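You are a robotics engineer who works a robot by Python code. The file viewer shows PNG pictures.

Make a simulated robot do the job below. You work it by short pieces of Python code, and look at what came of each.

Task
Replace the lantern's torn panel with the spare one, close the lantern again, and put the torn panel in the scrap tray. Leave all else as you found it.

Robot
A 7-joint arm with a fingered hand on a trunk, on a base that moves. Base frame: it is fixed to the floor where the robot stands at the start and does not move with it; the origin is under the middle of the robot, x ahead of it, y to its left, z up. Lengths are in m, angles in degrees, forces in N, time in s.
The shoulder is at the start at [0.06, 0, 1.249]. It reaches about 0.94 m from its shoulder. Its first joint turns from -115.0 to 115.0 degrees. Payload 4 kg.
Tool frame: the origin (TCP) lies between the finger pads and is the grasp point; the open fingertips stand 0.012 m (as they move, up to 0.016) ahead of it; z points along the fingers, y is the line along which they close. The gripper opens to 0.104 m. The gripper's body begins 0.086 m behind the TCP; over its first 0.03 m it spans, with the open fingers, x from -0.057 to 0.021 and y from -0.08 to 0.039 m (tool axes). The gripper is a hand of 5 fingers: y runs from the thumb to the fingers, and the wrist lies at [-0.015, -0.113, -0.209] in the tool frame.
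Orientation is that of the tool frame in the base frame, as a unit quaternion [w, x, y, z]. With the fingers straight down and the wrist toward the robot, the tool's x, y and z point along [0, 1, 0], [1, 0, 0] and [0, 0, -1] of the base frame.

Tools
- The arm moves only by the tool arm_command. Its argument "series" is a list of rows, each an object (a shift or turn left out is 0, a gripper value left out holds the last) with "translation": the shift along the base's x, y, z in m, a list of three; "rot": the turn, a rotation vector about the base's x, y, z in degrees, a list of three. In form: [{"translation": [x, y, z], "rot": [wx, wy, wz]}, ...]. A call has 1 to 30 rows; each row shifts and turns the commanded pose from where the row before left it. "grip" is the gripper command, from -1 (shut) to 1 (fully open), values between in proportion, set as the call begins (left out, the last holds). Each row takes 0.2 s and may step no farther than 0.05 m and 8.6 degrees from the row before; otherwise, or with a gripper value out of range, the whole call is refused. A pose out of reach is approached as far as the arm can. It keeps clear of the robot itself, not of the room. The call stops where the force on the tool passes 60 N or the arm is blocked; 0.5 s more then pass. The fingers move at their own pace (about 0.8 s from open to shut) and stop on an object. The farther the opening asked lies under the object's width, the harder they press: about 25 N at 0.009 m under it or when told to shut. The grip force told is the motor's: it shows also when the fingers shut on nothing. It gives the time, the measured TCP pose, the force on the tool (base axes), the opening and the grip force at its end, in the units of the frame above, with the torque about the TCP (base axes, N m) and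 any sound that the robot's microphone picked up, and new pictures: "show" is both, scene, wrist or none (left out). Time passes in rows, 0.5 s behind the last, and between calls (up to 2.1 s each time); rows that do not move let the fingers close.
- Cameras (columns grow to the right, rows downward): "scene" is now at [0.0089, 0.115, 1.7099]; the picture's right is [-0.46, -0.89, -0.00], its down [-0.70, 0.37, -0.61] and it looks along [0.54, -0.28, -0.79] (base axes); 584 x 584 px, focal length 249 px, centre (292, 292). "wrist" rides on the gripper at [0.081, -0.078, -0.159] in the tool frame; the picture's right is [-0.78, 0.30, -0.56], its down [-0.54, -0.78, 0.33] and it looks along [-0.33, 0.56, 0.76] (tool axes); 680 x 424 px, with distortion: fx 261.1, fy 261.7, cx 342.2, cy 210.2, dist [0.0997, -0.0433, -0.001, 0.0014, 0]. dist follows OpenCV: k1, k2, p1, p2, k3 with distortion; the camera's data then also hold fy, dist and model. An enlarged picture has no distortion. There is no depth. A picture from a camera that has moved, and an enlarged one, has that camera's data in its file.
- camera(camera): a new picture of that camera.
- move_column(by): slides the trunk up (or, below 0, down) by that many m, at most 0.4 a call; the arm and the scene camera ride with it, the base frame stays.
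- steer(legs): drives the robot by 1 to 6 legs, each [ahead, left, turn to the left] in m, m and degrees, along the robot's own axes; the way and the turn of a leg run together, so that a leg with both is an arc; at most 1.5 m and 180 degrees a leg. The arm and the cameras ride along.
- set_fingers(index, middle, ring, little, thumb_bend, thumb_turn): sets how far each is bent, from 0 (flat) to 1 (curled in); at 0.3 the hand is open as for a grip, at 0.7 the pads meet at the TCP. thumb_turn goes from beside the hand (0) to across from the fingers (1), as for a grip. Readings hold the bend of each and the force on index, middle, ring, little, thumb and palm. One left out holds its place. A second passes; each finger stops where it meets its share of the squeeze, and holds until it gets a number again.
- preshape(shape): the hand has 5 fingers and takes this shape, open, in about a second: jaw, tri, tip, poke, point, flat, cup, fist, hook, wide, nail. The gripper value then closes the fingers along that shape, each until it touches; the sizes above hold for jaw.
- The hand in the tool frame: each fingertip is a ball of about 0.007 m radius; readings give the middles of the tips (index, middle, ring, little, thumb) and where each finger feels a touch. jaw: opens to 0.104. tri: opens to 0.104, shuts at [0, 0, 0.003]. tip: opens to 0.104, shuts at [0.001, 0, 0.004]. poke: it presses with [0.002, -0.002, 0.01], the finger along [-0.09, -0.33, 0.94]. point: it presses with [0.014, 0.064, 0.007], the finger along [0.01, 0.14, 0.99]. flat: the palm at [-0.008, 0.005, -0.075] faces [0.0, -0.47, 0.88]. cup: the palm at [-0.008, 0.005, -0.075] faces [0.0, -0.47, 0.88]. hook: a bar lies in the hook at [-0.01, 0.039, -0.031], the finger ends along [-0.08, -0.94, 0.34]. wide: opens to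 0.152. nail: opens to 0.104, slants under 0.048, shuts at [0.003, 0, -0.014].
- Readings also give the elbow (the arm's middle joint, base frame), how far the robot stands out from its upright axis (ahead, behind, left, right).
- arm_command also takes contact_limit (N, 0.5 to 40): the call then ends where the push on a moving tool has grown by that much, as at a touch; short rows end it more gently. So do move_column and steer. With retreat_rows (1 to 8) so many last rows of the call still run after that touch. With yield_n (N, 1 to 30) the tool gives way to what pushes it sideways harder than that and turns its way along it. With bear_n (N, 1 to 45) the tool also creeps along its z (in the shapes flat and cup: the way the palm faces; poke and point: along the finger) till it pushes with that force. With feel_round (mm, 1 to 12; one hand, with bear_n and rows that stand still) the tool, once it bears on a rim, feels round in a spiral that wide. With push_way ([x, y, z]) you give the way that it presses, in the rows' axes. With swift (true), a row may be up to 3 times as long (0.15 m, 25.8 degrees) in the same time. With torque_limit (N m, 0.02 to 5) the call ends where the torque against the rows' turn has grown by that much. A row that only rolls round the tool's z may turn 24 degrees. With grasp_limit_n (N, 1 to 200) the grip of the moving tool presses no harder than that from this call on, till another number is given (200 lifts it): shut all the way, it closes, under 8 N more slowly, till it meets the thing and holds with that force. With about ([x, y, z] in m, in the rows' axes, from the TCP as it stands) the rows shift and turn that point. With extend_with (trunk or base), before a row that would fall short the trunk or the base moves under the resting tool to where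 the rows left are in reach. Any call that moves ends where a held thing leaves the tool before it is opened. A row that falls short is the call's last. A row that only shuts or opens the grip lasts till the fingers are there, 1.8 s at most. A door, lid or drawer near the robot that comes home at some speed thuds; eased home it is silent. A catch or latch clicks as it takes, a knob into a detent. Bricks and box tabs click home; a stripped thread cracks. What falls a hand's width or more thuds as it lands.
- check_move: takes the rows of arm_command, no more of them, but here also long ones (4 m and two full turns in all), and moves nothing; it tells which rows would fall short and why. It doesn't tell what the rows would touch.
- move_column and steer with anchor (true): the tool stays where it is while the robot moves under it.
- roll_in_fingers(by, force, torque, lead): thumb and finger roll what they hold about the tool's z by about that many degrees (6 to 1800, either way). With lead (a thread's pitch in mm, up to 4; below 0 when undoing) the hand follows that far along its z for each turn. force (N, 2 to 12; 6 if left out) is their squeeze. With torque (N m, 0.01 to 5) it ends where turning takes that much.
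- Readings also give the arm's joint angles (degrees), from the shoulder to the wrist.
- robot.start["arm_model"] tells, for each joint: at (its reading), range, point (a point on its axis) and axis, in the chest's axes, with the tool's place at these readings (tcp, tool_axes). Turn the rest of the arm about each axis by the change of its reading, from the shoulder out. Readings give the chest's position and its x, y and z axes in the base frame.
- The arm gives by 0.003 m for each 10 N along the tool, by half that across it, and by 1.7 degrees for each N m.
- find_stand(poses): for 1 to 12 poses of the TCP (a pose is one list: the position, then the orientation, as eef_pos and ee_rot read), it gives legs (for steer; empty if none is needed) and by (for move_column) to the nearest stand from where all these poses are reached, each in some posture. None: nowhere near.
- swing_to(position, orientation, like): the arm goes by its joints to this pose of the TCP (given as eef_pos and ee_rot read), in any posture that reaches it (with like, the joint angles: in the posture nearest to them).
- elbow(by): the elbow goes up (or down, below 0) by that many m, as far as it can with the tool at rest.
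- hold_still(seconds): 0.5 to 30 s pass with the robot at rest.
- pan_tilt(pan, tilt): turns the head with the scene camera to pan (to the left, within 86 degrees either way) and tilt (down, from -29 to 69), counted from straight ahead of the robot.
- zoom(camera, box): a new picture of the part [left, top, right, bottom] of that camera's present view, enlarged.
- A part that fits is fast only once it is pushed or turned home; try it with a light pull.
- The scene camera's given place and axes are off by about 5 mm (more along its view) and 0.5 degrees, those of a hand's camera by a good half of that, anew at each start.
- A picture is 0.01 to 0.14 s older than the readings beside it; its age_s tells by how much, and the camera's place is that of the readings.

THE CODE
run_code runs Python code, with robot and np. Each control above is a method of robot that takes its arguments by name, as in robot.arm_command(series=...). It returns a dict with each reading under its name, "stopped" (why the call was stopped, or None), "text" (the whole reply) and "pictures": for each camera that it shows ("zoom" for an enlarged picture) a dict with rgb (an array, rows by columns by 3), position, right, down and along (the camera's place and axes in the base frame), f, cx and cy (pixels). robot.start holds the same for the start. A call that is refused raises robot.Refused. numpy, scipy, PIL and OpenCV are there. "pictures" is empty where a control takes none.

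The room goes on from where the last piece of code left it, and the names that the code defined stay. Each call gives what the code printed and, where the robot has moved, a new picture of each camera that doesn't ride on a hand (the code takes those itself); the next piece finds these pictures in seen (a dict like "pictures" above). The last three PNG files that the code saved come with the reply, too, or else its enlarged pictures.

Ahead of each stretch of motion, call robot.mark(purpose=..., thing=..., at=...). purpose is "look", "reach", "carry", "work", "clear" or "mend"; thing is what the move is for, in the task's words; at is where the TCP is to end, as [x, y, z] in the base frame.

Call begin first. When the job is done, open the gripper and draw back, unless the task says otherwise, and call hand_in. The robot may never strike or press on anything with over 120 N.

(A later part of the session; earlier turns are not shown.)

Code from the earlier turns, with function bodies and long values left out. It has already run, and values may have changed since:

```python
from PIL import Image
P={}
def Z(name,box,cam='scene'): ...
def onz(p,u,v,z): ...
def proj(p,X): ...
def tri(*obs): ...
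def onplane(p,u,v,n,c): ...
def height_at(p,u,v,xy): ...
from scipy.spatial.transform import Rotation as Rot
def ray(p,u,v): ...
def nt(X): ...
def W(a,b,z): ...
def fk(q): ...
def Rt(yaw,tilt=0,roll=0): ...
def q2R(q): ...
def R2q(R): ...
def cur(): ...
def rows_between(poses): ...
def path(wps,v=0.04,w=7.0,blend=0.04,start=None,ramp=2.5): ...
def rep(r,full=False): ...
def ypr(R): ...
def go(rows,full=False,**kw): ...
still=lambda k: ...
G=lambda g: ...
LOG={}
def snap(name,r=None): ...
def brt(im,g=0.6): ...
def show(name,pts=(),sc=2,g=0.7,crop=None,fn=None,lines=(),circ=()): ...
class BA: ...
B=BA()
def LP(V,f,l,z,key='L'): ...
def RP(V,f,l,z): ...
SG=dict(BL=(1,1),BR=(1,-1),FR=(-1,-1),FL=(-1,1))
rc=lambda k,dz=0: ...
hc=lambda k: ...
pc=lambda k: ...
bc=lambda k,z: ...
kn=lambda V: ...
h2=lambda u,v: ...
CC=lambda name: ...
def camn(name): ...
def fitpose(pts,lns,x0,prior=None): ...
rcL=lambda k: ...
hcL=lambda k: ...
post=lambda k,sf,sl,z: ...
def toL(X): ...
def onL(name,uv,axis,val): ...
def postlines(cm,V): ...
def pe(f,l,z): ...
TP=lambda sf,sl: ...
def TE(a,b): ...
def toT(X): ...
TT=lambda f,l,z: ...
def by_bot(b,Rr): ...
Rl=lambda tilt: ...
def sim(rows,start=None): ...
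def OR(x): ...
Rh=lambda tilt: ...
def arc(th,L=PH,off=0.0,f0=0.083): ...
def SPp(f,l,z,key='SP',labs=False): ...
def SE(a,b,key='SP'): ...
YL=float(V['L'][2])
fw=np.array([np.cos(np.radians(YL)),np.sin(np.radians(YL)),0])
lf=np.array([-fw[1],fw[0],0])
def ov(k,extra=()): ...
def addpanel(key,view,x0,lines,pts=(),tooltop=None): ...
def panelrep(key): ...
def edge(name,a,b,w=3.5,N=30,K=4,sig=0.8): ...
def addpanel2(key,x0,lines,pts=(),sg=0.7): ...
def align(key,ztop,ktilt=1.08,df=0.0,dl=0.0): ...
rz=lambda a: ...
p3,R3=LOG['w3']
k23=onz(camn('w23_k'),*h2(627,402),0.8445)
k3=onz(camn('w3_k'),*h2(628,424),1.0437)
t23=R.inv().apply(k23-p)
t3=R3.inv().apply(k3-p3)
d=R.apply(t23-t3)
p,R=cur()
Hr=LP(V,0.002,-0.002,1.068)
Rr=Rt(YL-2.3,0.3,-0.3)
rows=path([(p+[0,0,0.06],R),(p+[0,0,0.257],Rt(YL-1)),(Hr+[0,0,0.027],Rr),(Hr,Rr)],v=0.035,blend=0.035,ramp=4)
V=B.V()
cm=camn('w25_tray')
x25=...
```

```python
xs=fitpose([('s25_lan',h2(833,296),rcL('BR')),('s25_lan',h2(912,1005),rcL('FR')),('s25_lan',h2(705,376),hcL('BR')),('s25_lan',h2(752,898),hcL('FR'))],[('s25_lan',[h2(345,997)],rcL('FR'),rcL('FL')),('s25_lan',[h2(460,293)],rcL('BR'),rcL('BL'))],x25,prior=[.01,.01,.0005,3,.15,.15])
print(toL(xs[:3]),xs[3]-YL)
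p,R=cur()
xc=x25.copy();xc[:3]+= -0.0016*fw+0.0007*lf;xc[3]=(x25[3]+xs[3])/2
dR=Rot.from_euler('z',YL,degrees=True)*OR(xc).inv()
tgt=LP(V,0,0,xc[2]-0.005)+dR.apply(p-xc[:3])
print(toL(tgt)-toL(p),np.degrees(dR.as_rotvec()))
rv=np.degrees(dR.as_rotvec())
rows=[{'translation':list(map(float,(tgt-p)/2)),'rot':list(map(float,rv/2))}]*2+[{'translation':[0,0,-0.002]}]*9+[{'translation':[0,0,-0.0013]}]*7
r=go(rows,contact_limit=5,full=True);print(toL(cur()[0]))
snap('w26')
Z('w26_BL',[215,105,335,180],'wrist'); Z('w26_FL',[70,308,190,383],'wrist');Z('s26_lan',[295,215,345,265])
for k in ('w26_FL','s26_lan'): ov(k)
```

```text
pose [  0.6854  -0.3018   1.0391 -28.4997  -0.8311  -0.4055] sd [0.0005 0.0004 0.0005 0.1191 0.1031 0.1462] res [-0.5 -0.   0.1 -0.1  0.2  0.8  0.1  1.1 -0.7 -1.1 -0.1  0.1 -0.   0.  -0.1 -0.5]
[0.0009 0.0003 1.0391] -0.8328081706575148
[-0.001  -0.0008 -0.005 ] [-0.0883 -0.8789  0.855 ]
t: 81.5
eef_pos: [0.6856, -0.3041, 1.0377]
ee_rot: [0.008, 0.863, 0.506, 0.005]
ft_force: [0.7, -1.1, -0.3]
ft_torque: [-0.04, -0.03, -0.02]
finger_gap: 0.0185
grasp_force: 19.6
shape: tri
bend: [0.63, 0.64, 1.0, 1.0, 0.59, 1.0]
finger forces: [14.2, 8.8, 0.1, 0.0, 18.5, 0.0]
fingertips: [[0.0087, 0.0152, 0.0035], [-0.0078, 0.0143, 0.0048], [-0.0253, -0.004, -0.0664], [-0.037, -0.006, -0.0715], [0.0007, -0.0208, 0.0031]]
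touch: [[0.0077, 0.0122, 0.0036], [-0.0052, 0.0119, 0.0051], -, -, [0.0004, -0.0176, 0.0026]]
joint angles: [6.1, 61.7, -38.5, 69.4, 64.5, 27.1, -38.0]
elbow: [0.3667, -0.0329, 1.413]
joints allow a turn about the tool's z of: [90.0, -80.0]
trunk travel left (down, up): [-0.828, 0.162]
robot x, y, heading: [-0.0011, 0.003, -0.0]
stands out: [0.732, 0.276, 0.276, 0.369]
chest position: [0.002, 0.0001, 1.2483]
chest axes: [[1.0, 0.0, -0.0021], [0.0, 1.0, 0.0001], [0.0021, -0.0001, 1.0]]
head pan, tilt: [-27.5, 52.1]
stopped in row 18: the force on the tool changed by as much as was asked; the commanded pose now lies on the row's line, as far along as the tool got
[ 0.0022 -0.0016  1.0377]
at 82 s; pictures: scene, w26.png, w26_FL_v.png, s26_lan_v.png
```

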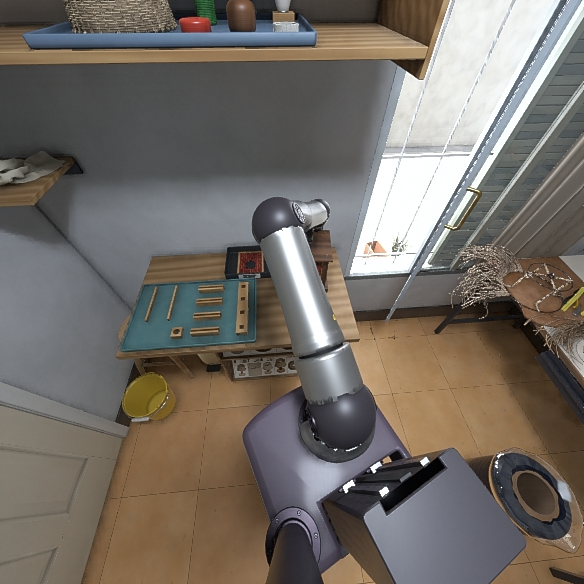

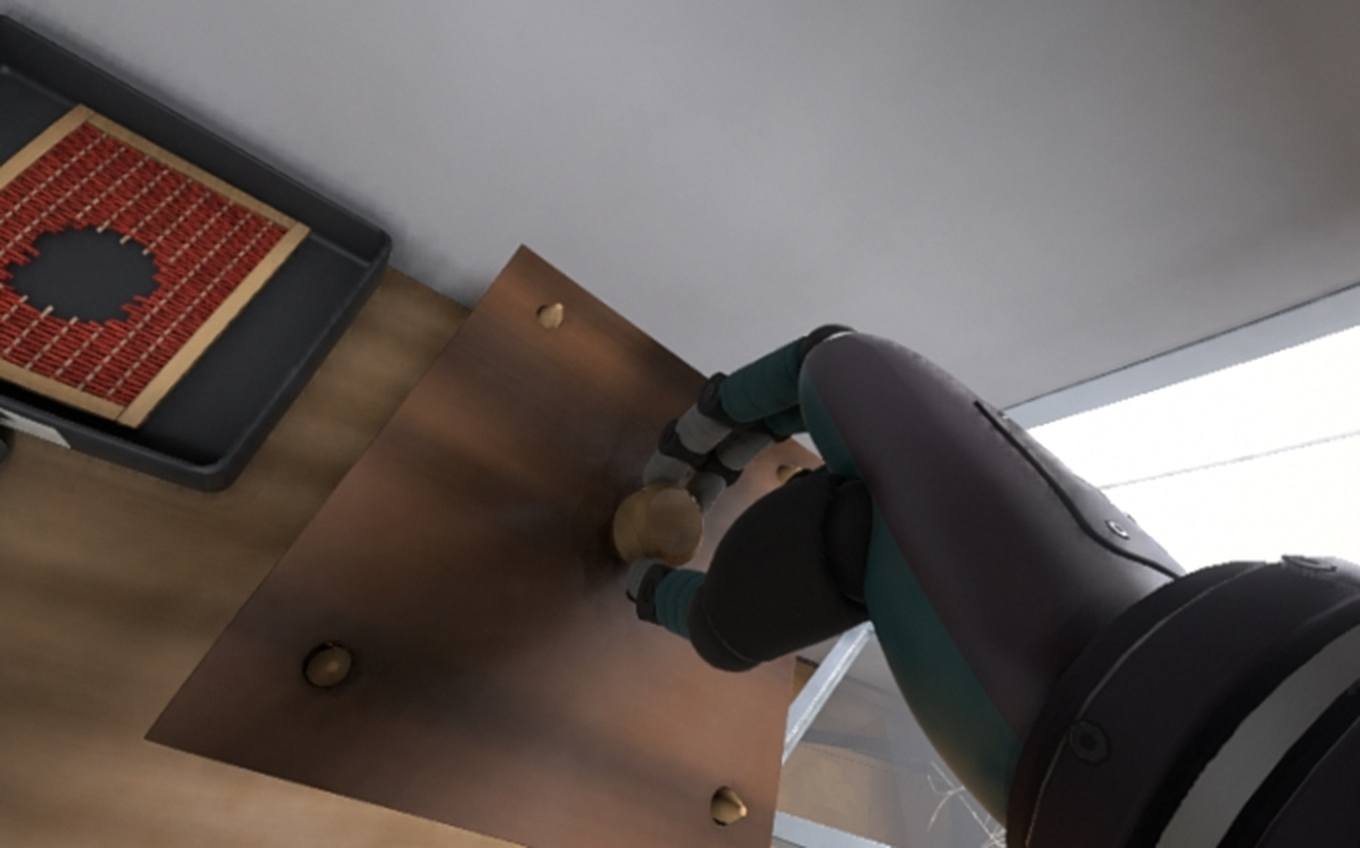

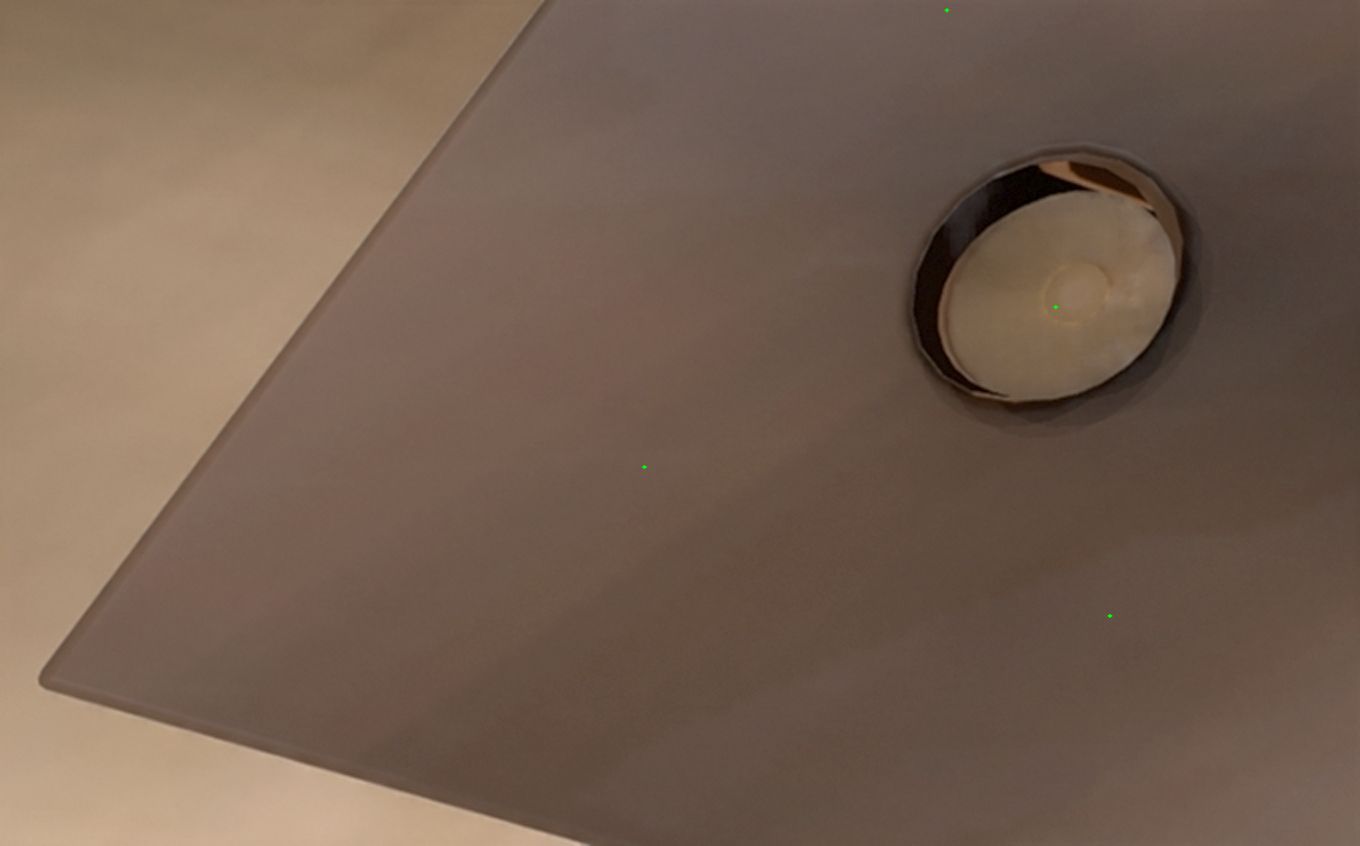

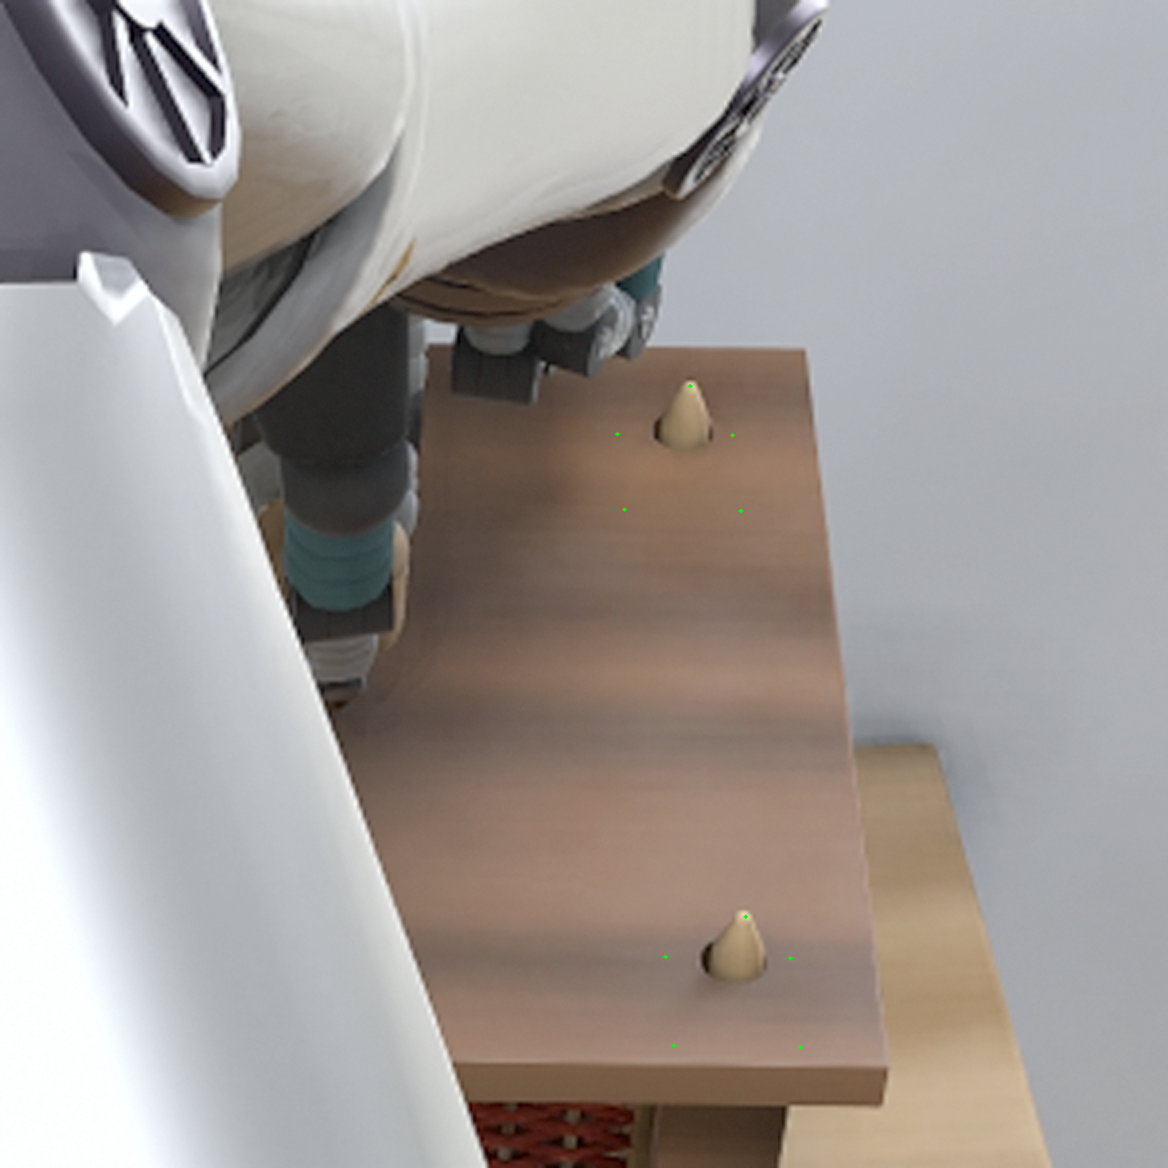

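```python
p,R=cur()
END=np.array([0.40,-0.41,1.15])
robot.mark(purpose='clear',thing="lantern's roof",at=list(map(float,END)))
r=go(still(1),grip=G(0.06))
p,R=cur()
rows=path([(p+[0,0,0.085],R),(END,Rt(-20))],v=0.04,blend=0.035,ramp=3)
print(robot.check_move(series=rows)['text'])
r=go(rows,grip=1,full=True)
snap('w27')
Z('s27_all',[110,200,370,400]);show('s27_all')
```

```text
{'t': 83.1, 'eef_pos': [0.6856, -0.3039, 1.0378], 'ft_force': [-0.4, -0.3, 0.1], 'ft_torque': [0.01, -0.02, 0.01], 'finger_gap': 0.0609, 'grasp_force': 0.1, 'finger forces': [0.0, 0.1, 0.0, 0.0, 0.0, 0.0], 'stopped': None} ypr [-29.23   0.98   0.09]
every row is in reach
fingertips at the last pose, as now bent (base frame): [[0.437, -0.414, 1.146], [0.432, -0.432, 1.146], [0.385, -0.432, 1.206], [0.379, -0.442, 1.212], [0.364, -0.397, 1.147]]
t: 86.5
eef_pos: [0.4007, -0.409, 1.1488]
ee_rot: [0.002, 0.818, 0.575, 0.002]
ft_force: [-0.3, -0.3, 0.2]
ft_torque: [-0.01, 0.01, 0.02]
finger_gap: 0.0982
grasp_force: 0.0
shape: tri
bend: [0.3, 0.3, 0.95, 0.96, 0.33, 0.97]
finger forces: [0.1, 0.1, 0.0, 0.0, 0.0, 0.1]
fingertips: [[0.0093, 0.0576, 0.0029], [-0.0089, 0.0588, 0.0039], [-0.0243, -0.0065, -0.0552], [-0.0376, -0.0095, -0.062], [-0.0007, -0.0601, 0.0019]]
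joint angles: [32.5, 31.4, -35.9, 98.0, 67.1, 44.6, -86.1]
elbow: [0.2167, -0.097, 1.5488]
joints allow a turn about the tool's z of: [190.0, -140.0]
trunk travel left (down, up): [-0.828, 0.162]
robot x, y, heading: [-0.0011, 0.003, -0.0]
stands out: [0.47, 0.276, 0.276, 0.476]
chest position: [0.0005, 0.0004, 1.2478]
chest axes: [[1.0, 0.0, -0.001], [0.0, 1.0, 0.0005], [0.001, -0.0005, 1.0]]
head pan, tilt: [-27.5, 52.1]
at 86 s; pictures: scene, w27.png, s27_all_v.png
```

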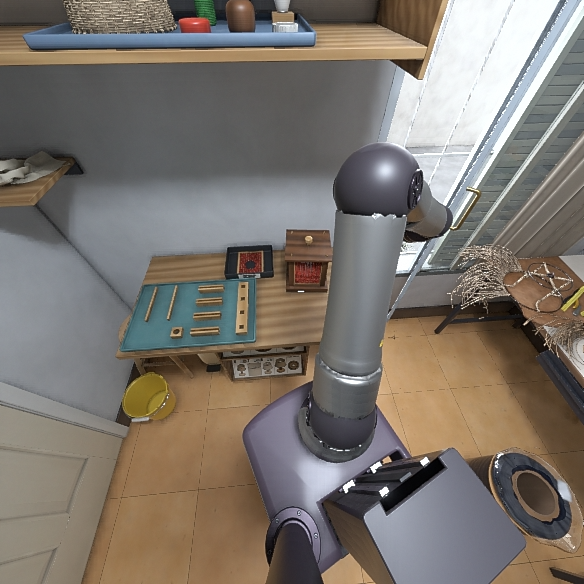

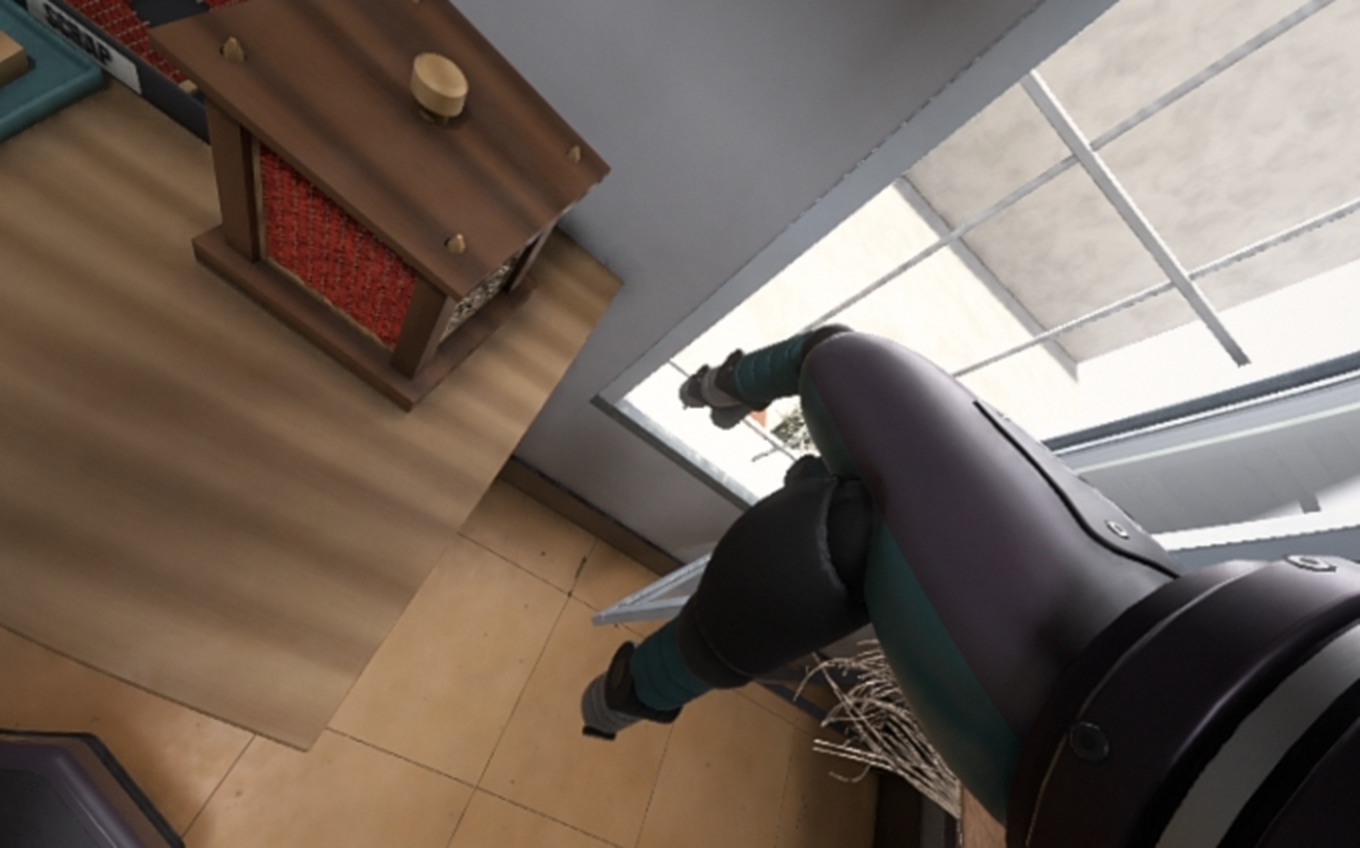

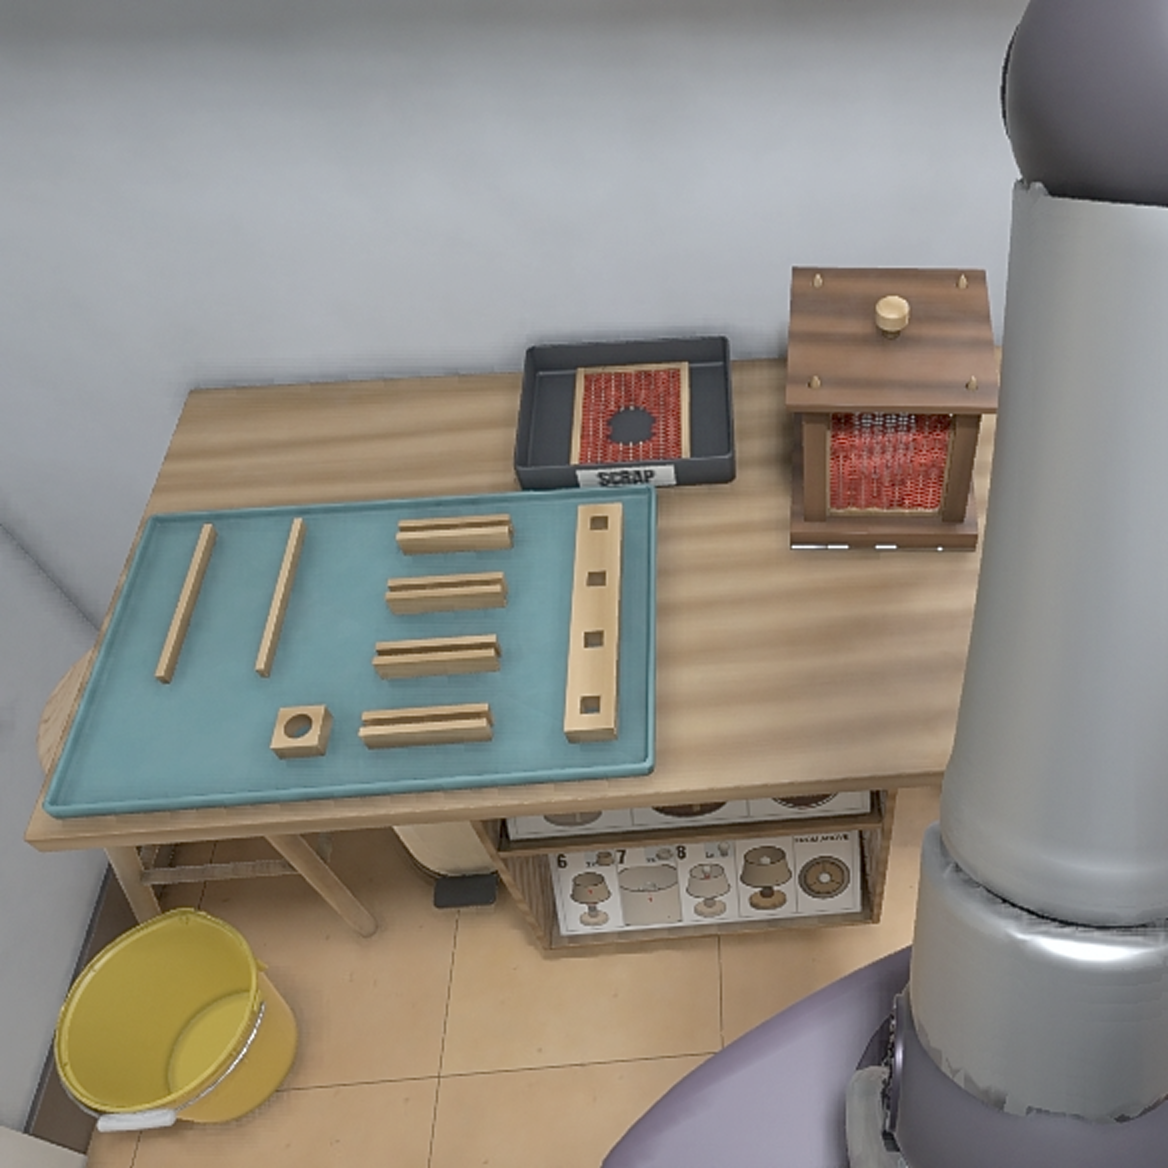

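```python
Z('s27_lan',[260,215,360,315])
Image.fromarray(np.hstack([P['a_lan']['rgb'],P['s27_lan']['rgb']])).save('cmp.png')
Z('w27_lan',[60,0,330,215],'wrist');V=B.V();cm=camn('w27_lan')
show('w27_lan',[proj(cm,f(q)(V))-0.5 for f in (rc,pc) for q in SG])
```

```text
at 86 s; pictures: cmp.png, w27_lan_v.png
```

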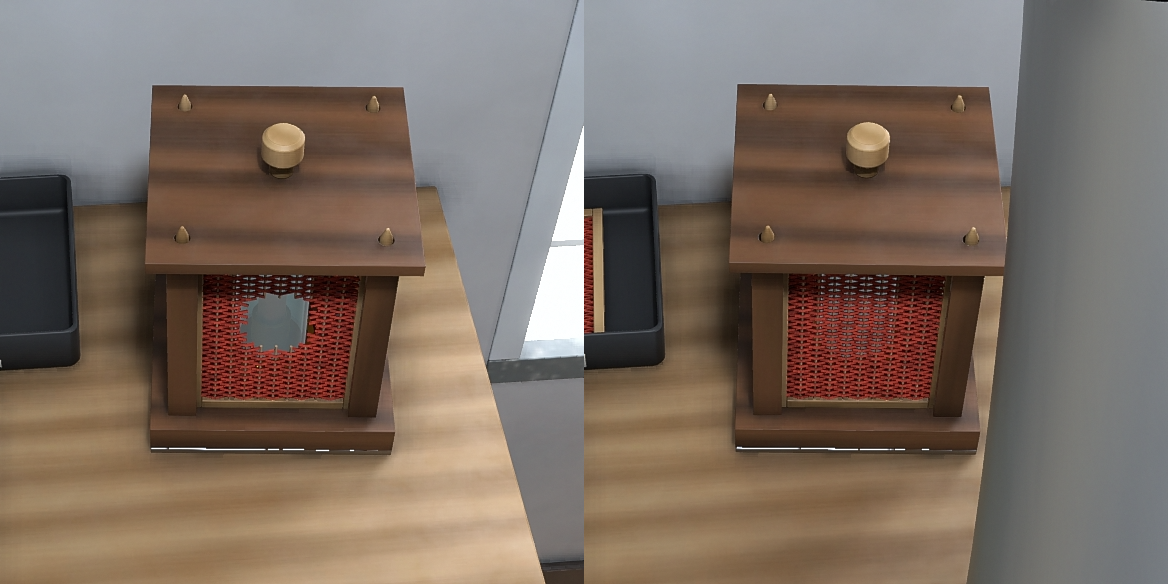

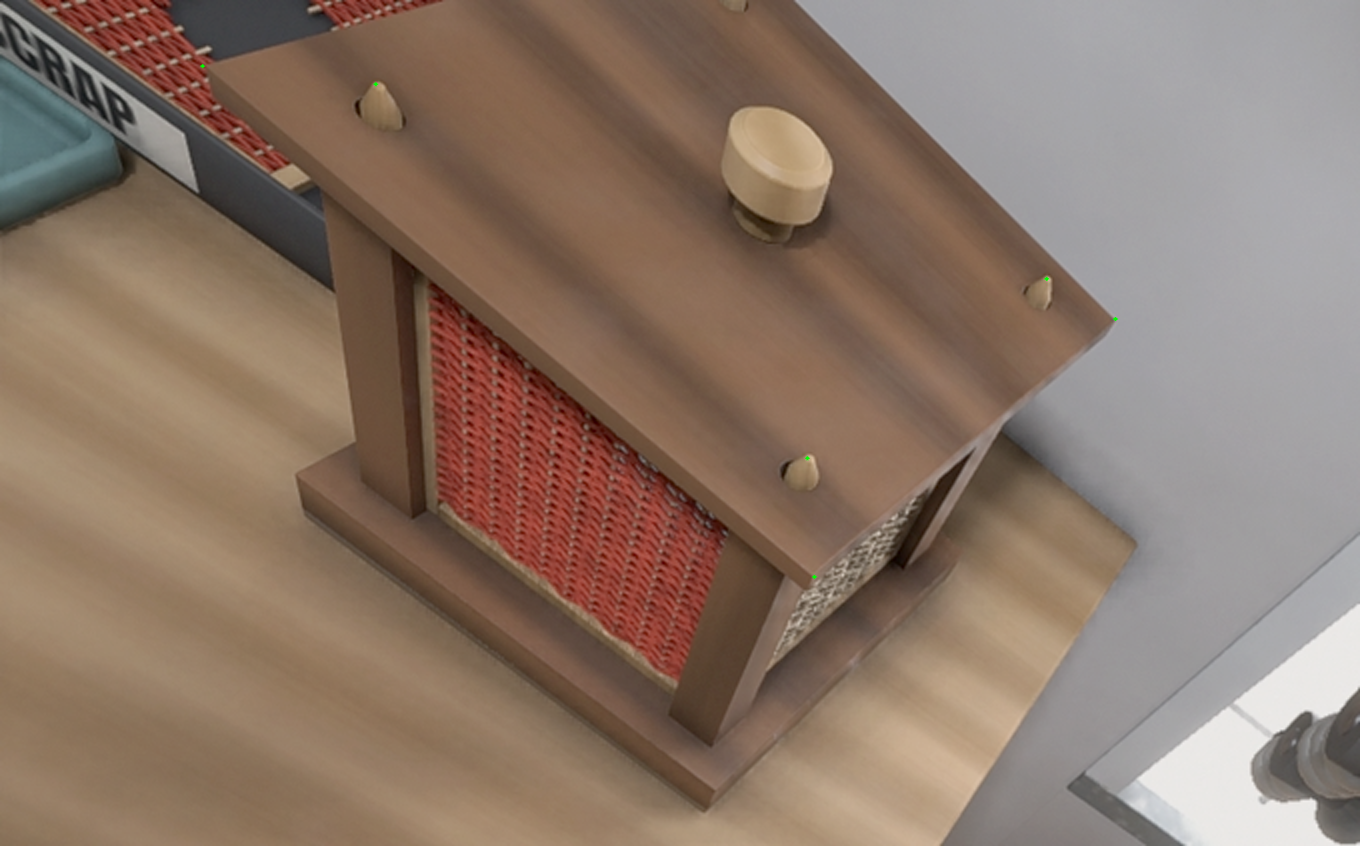

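Request:
hand_in()

```text
Handed in.
```

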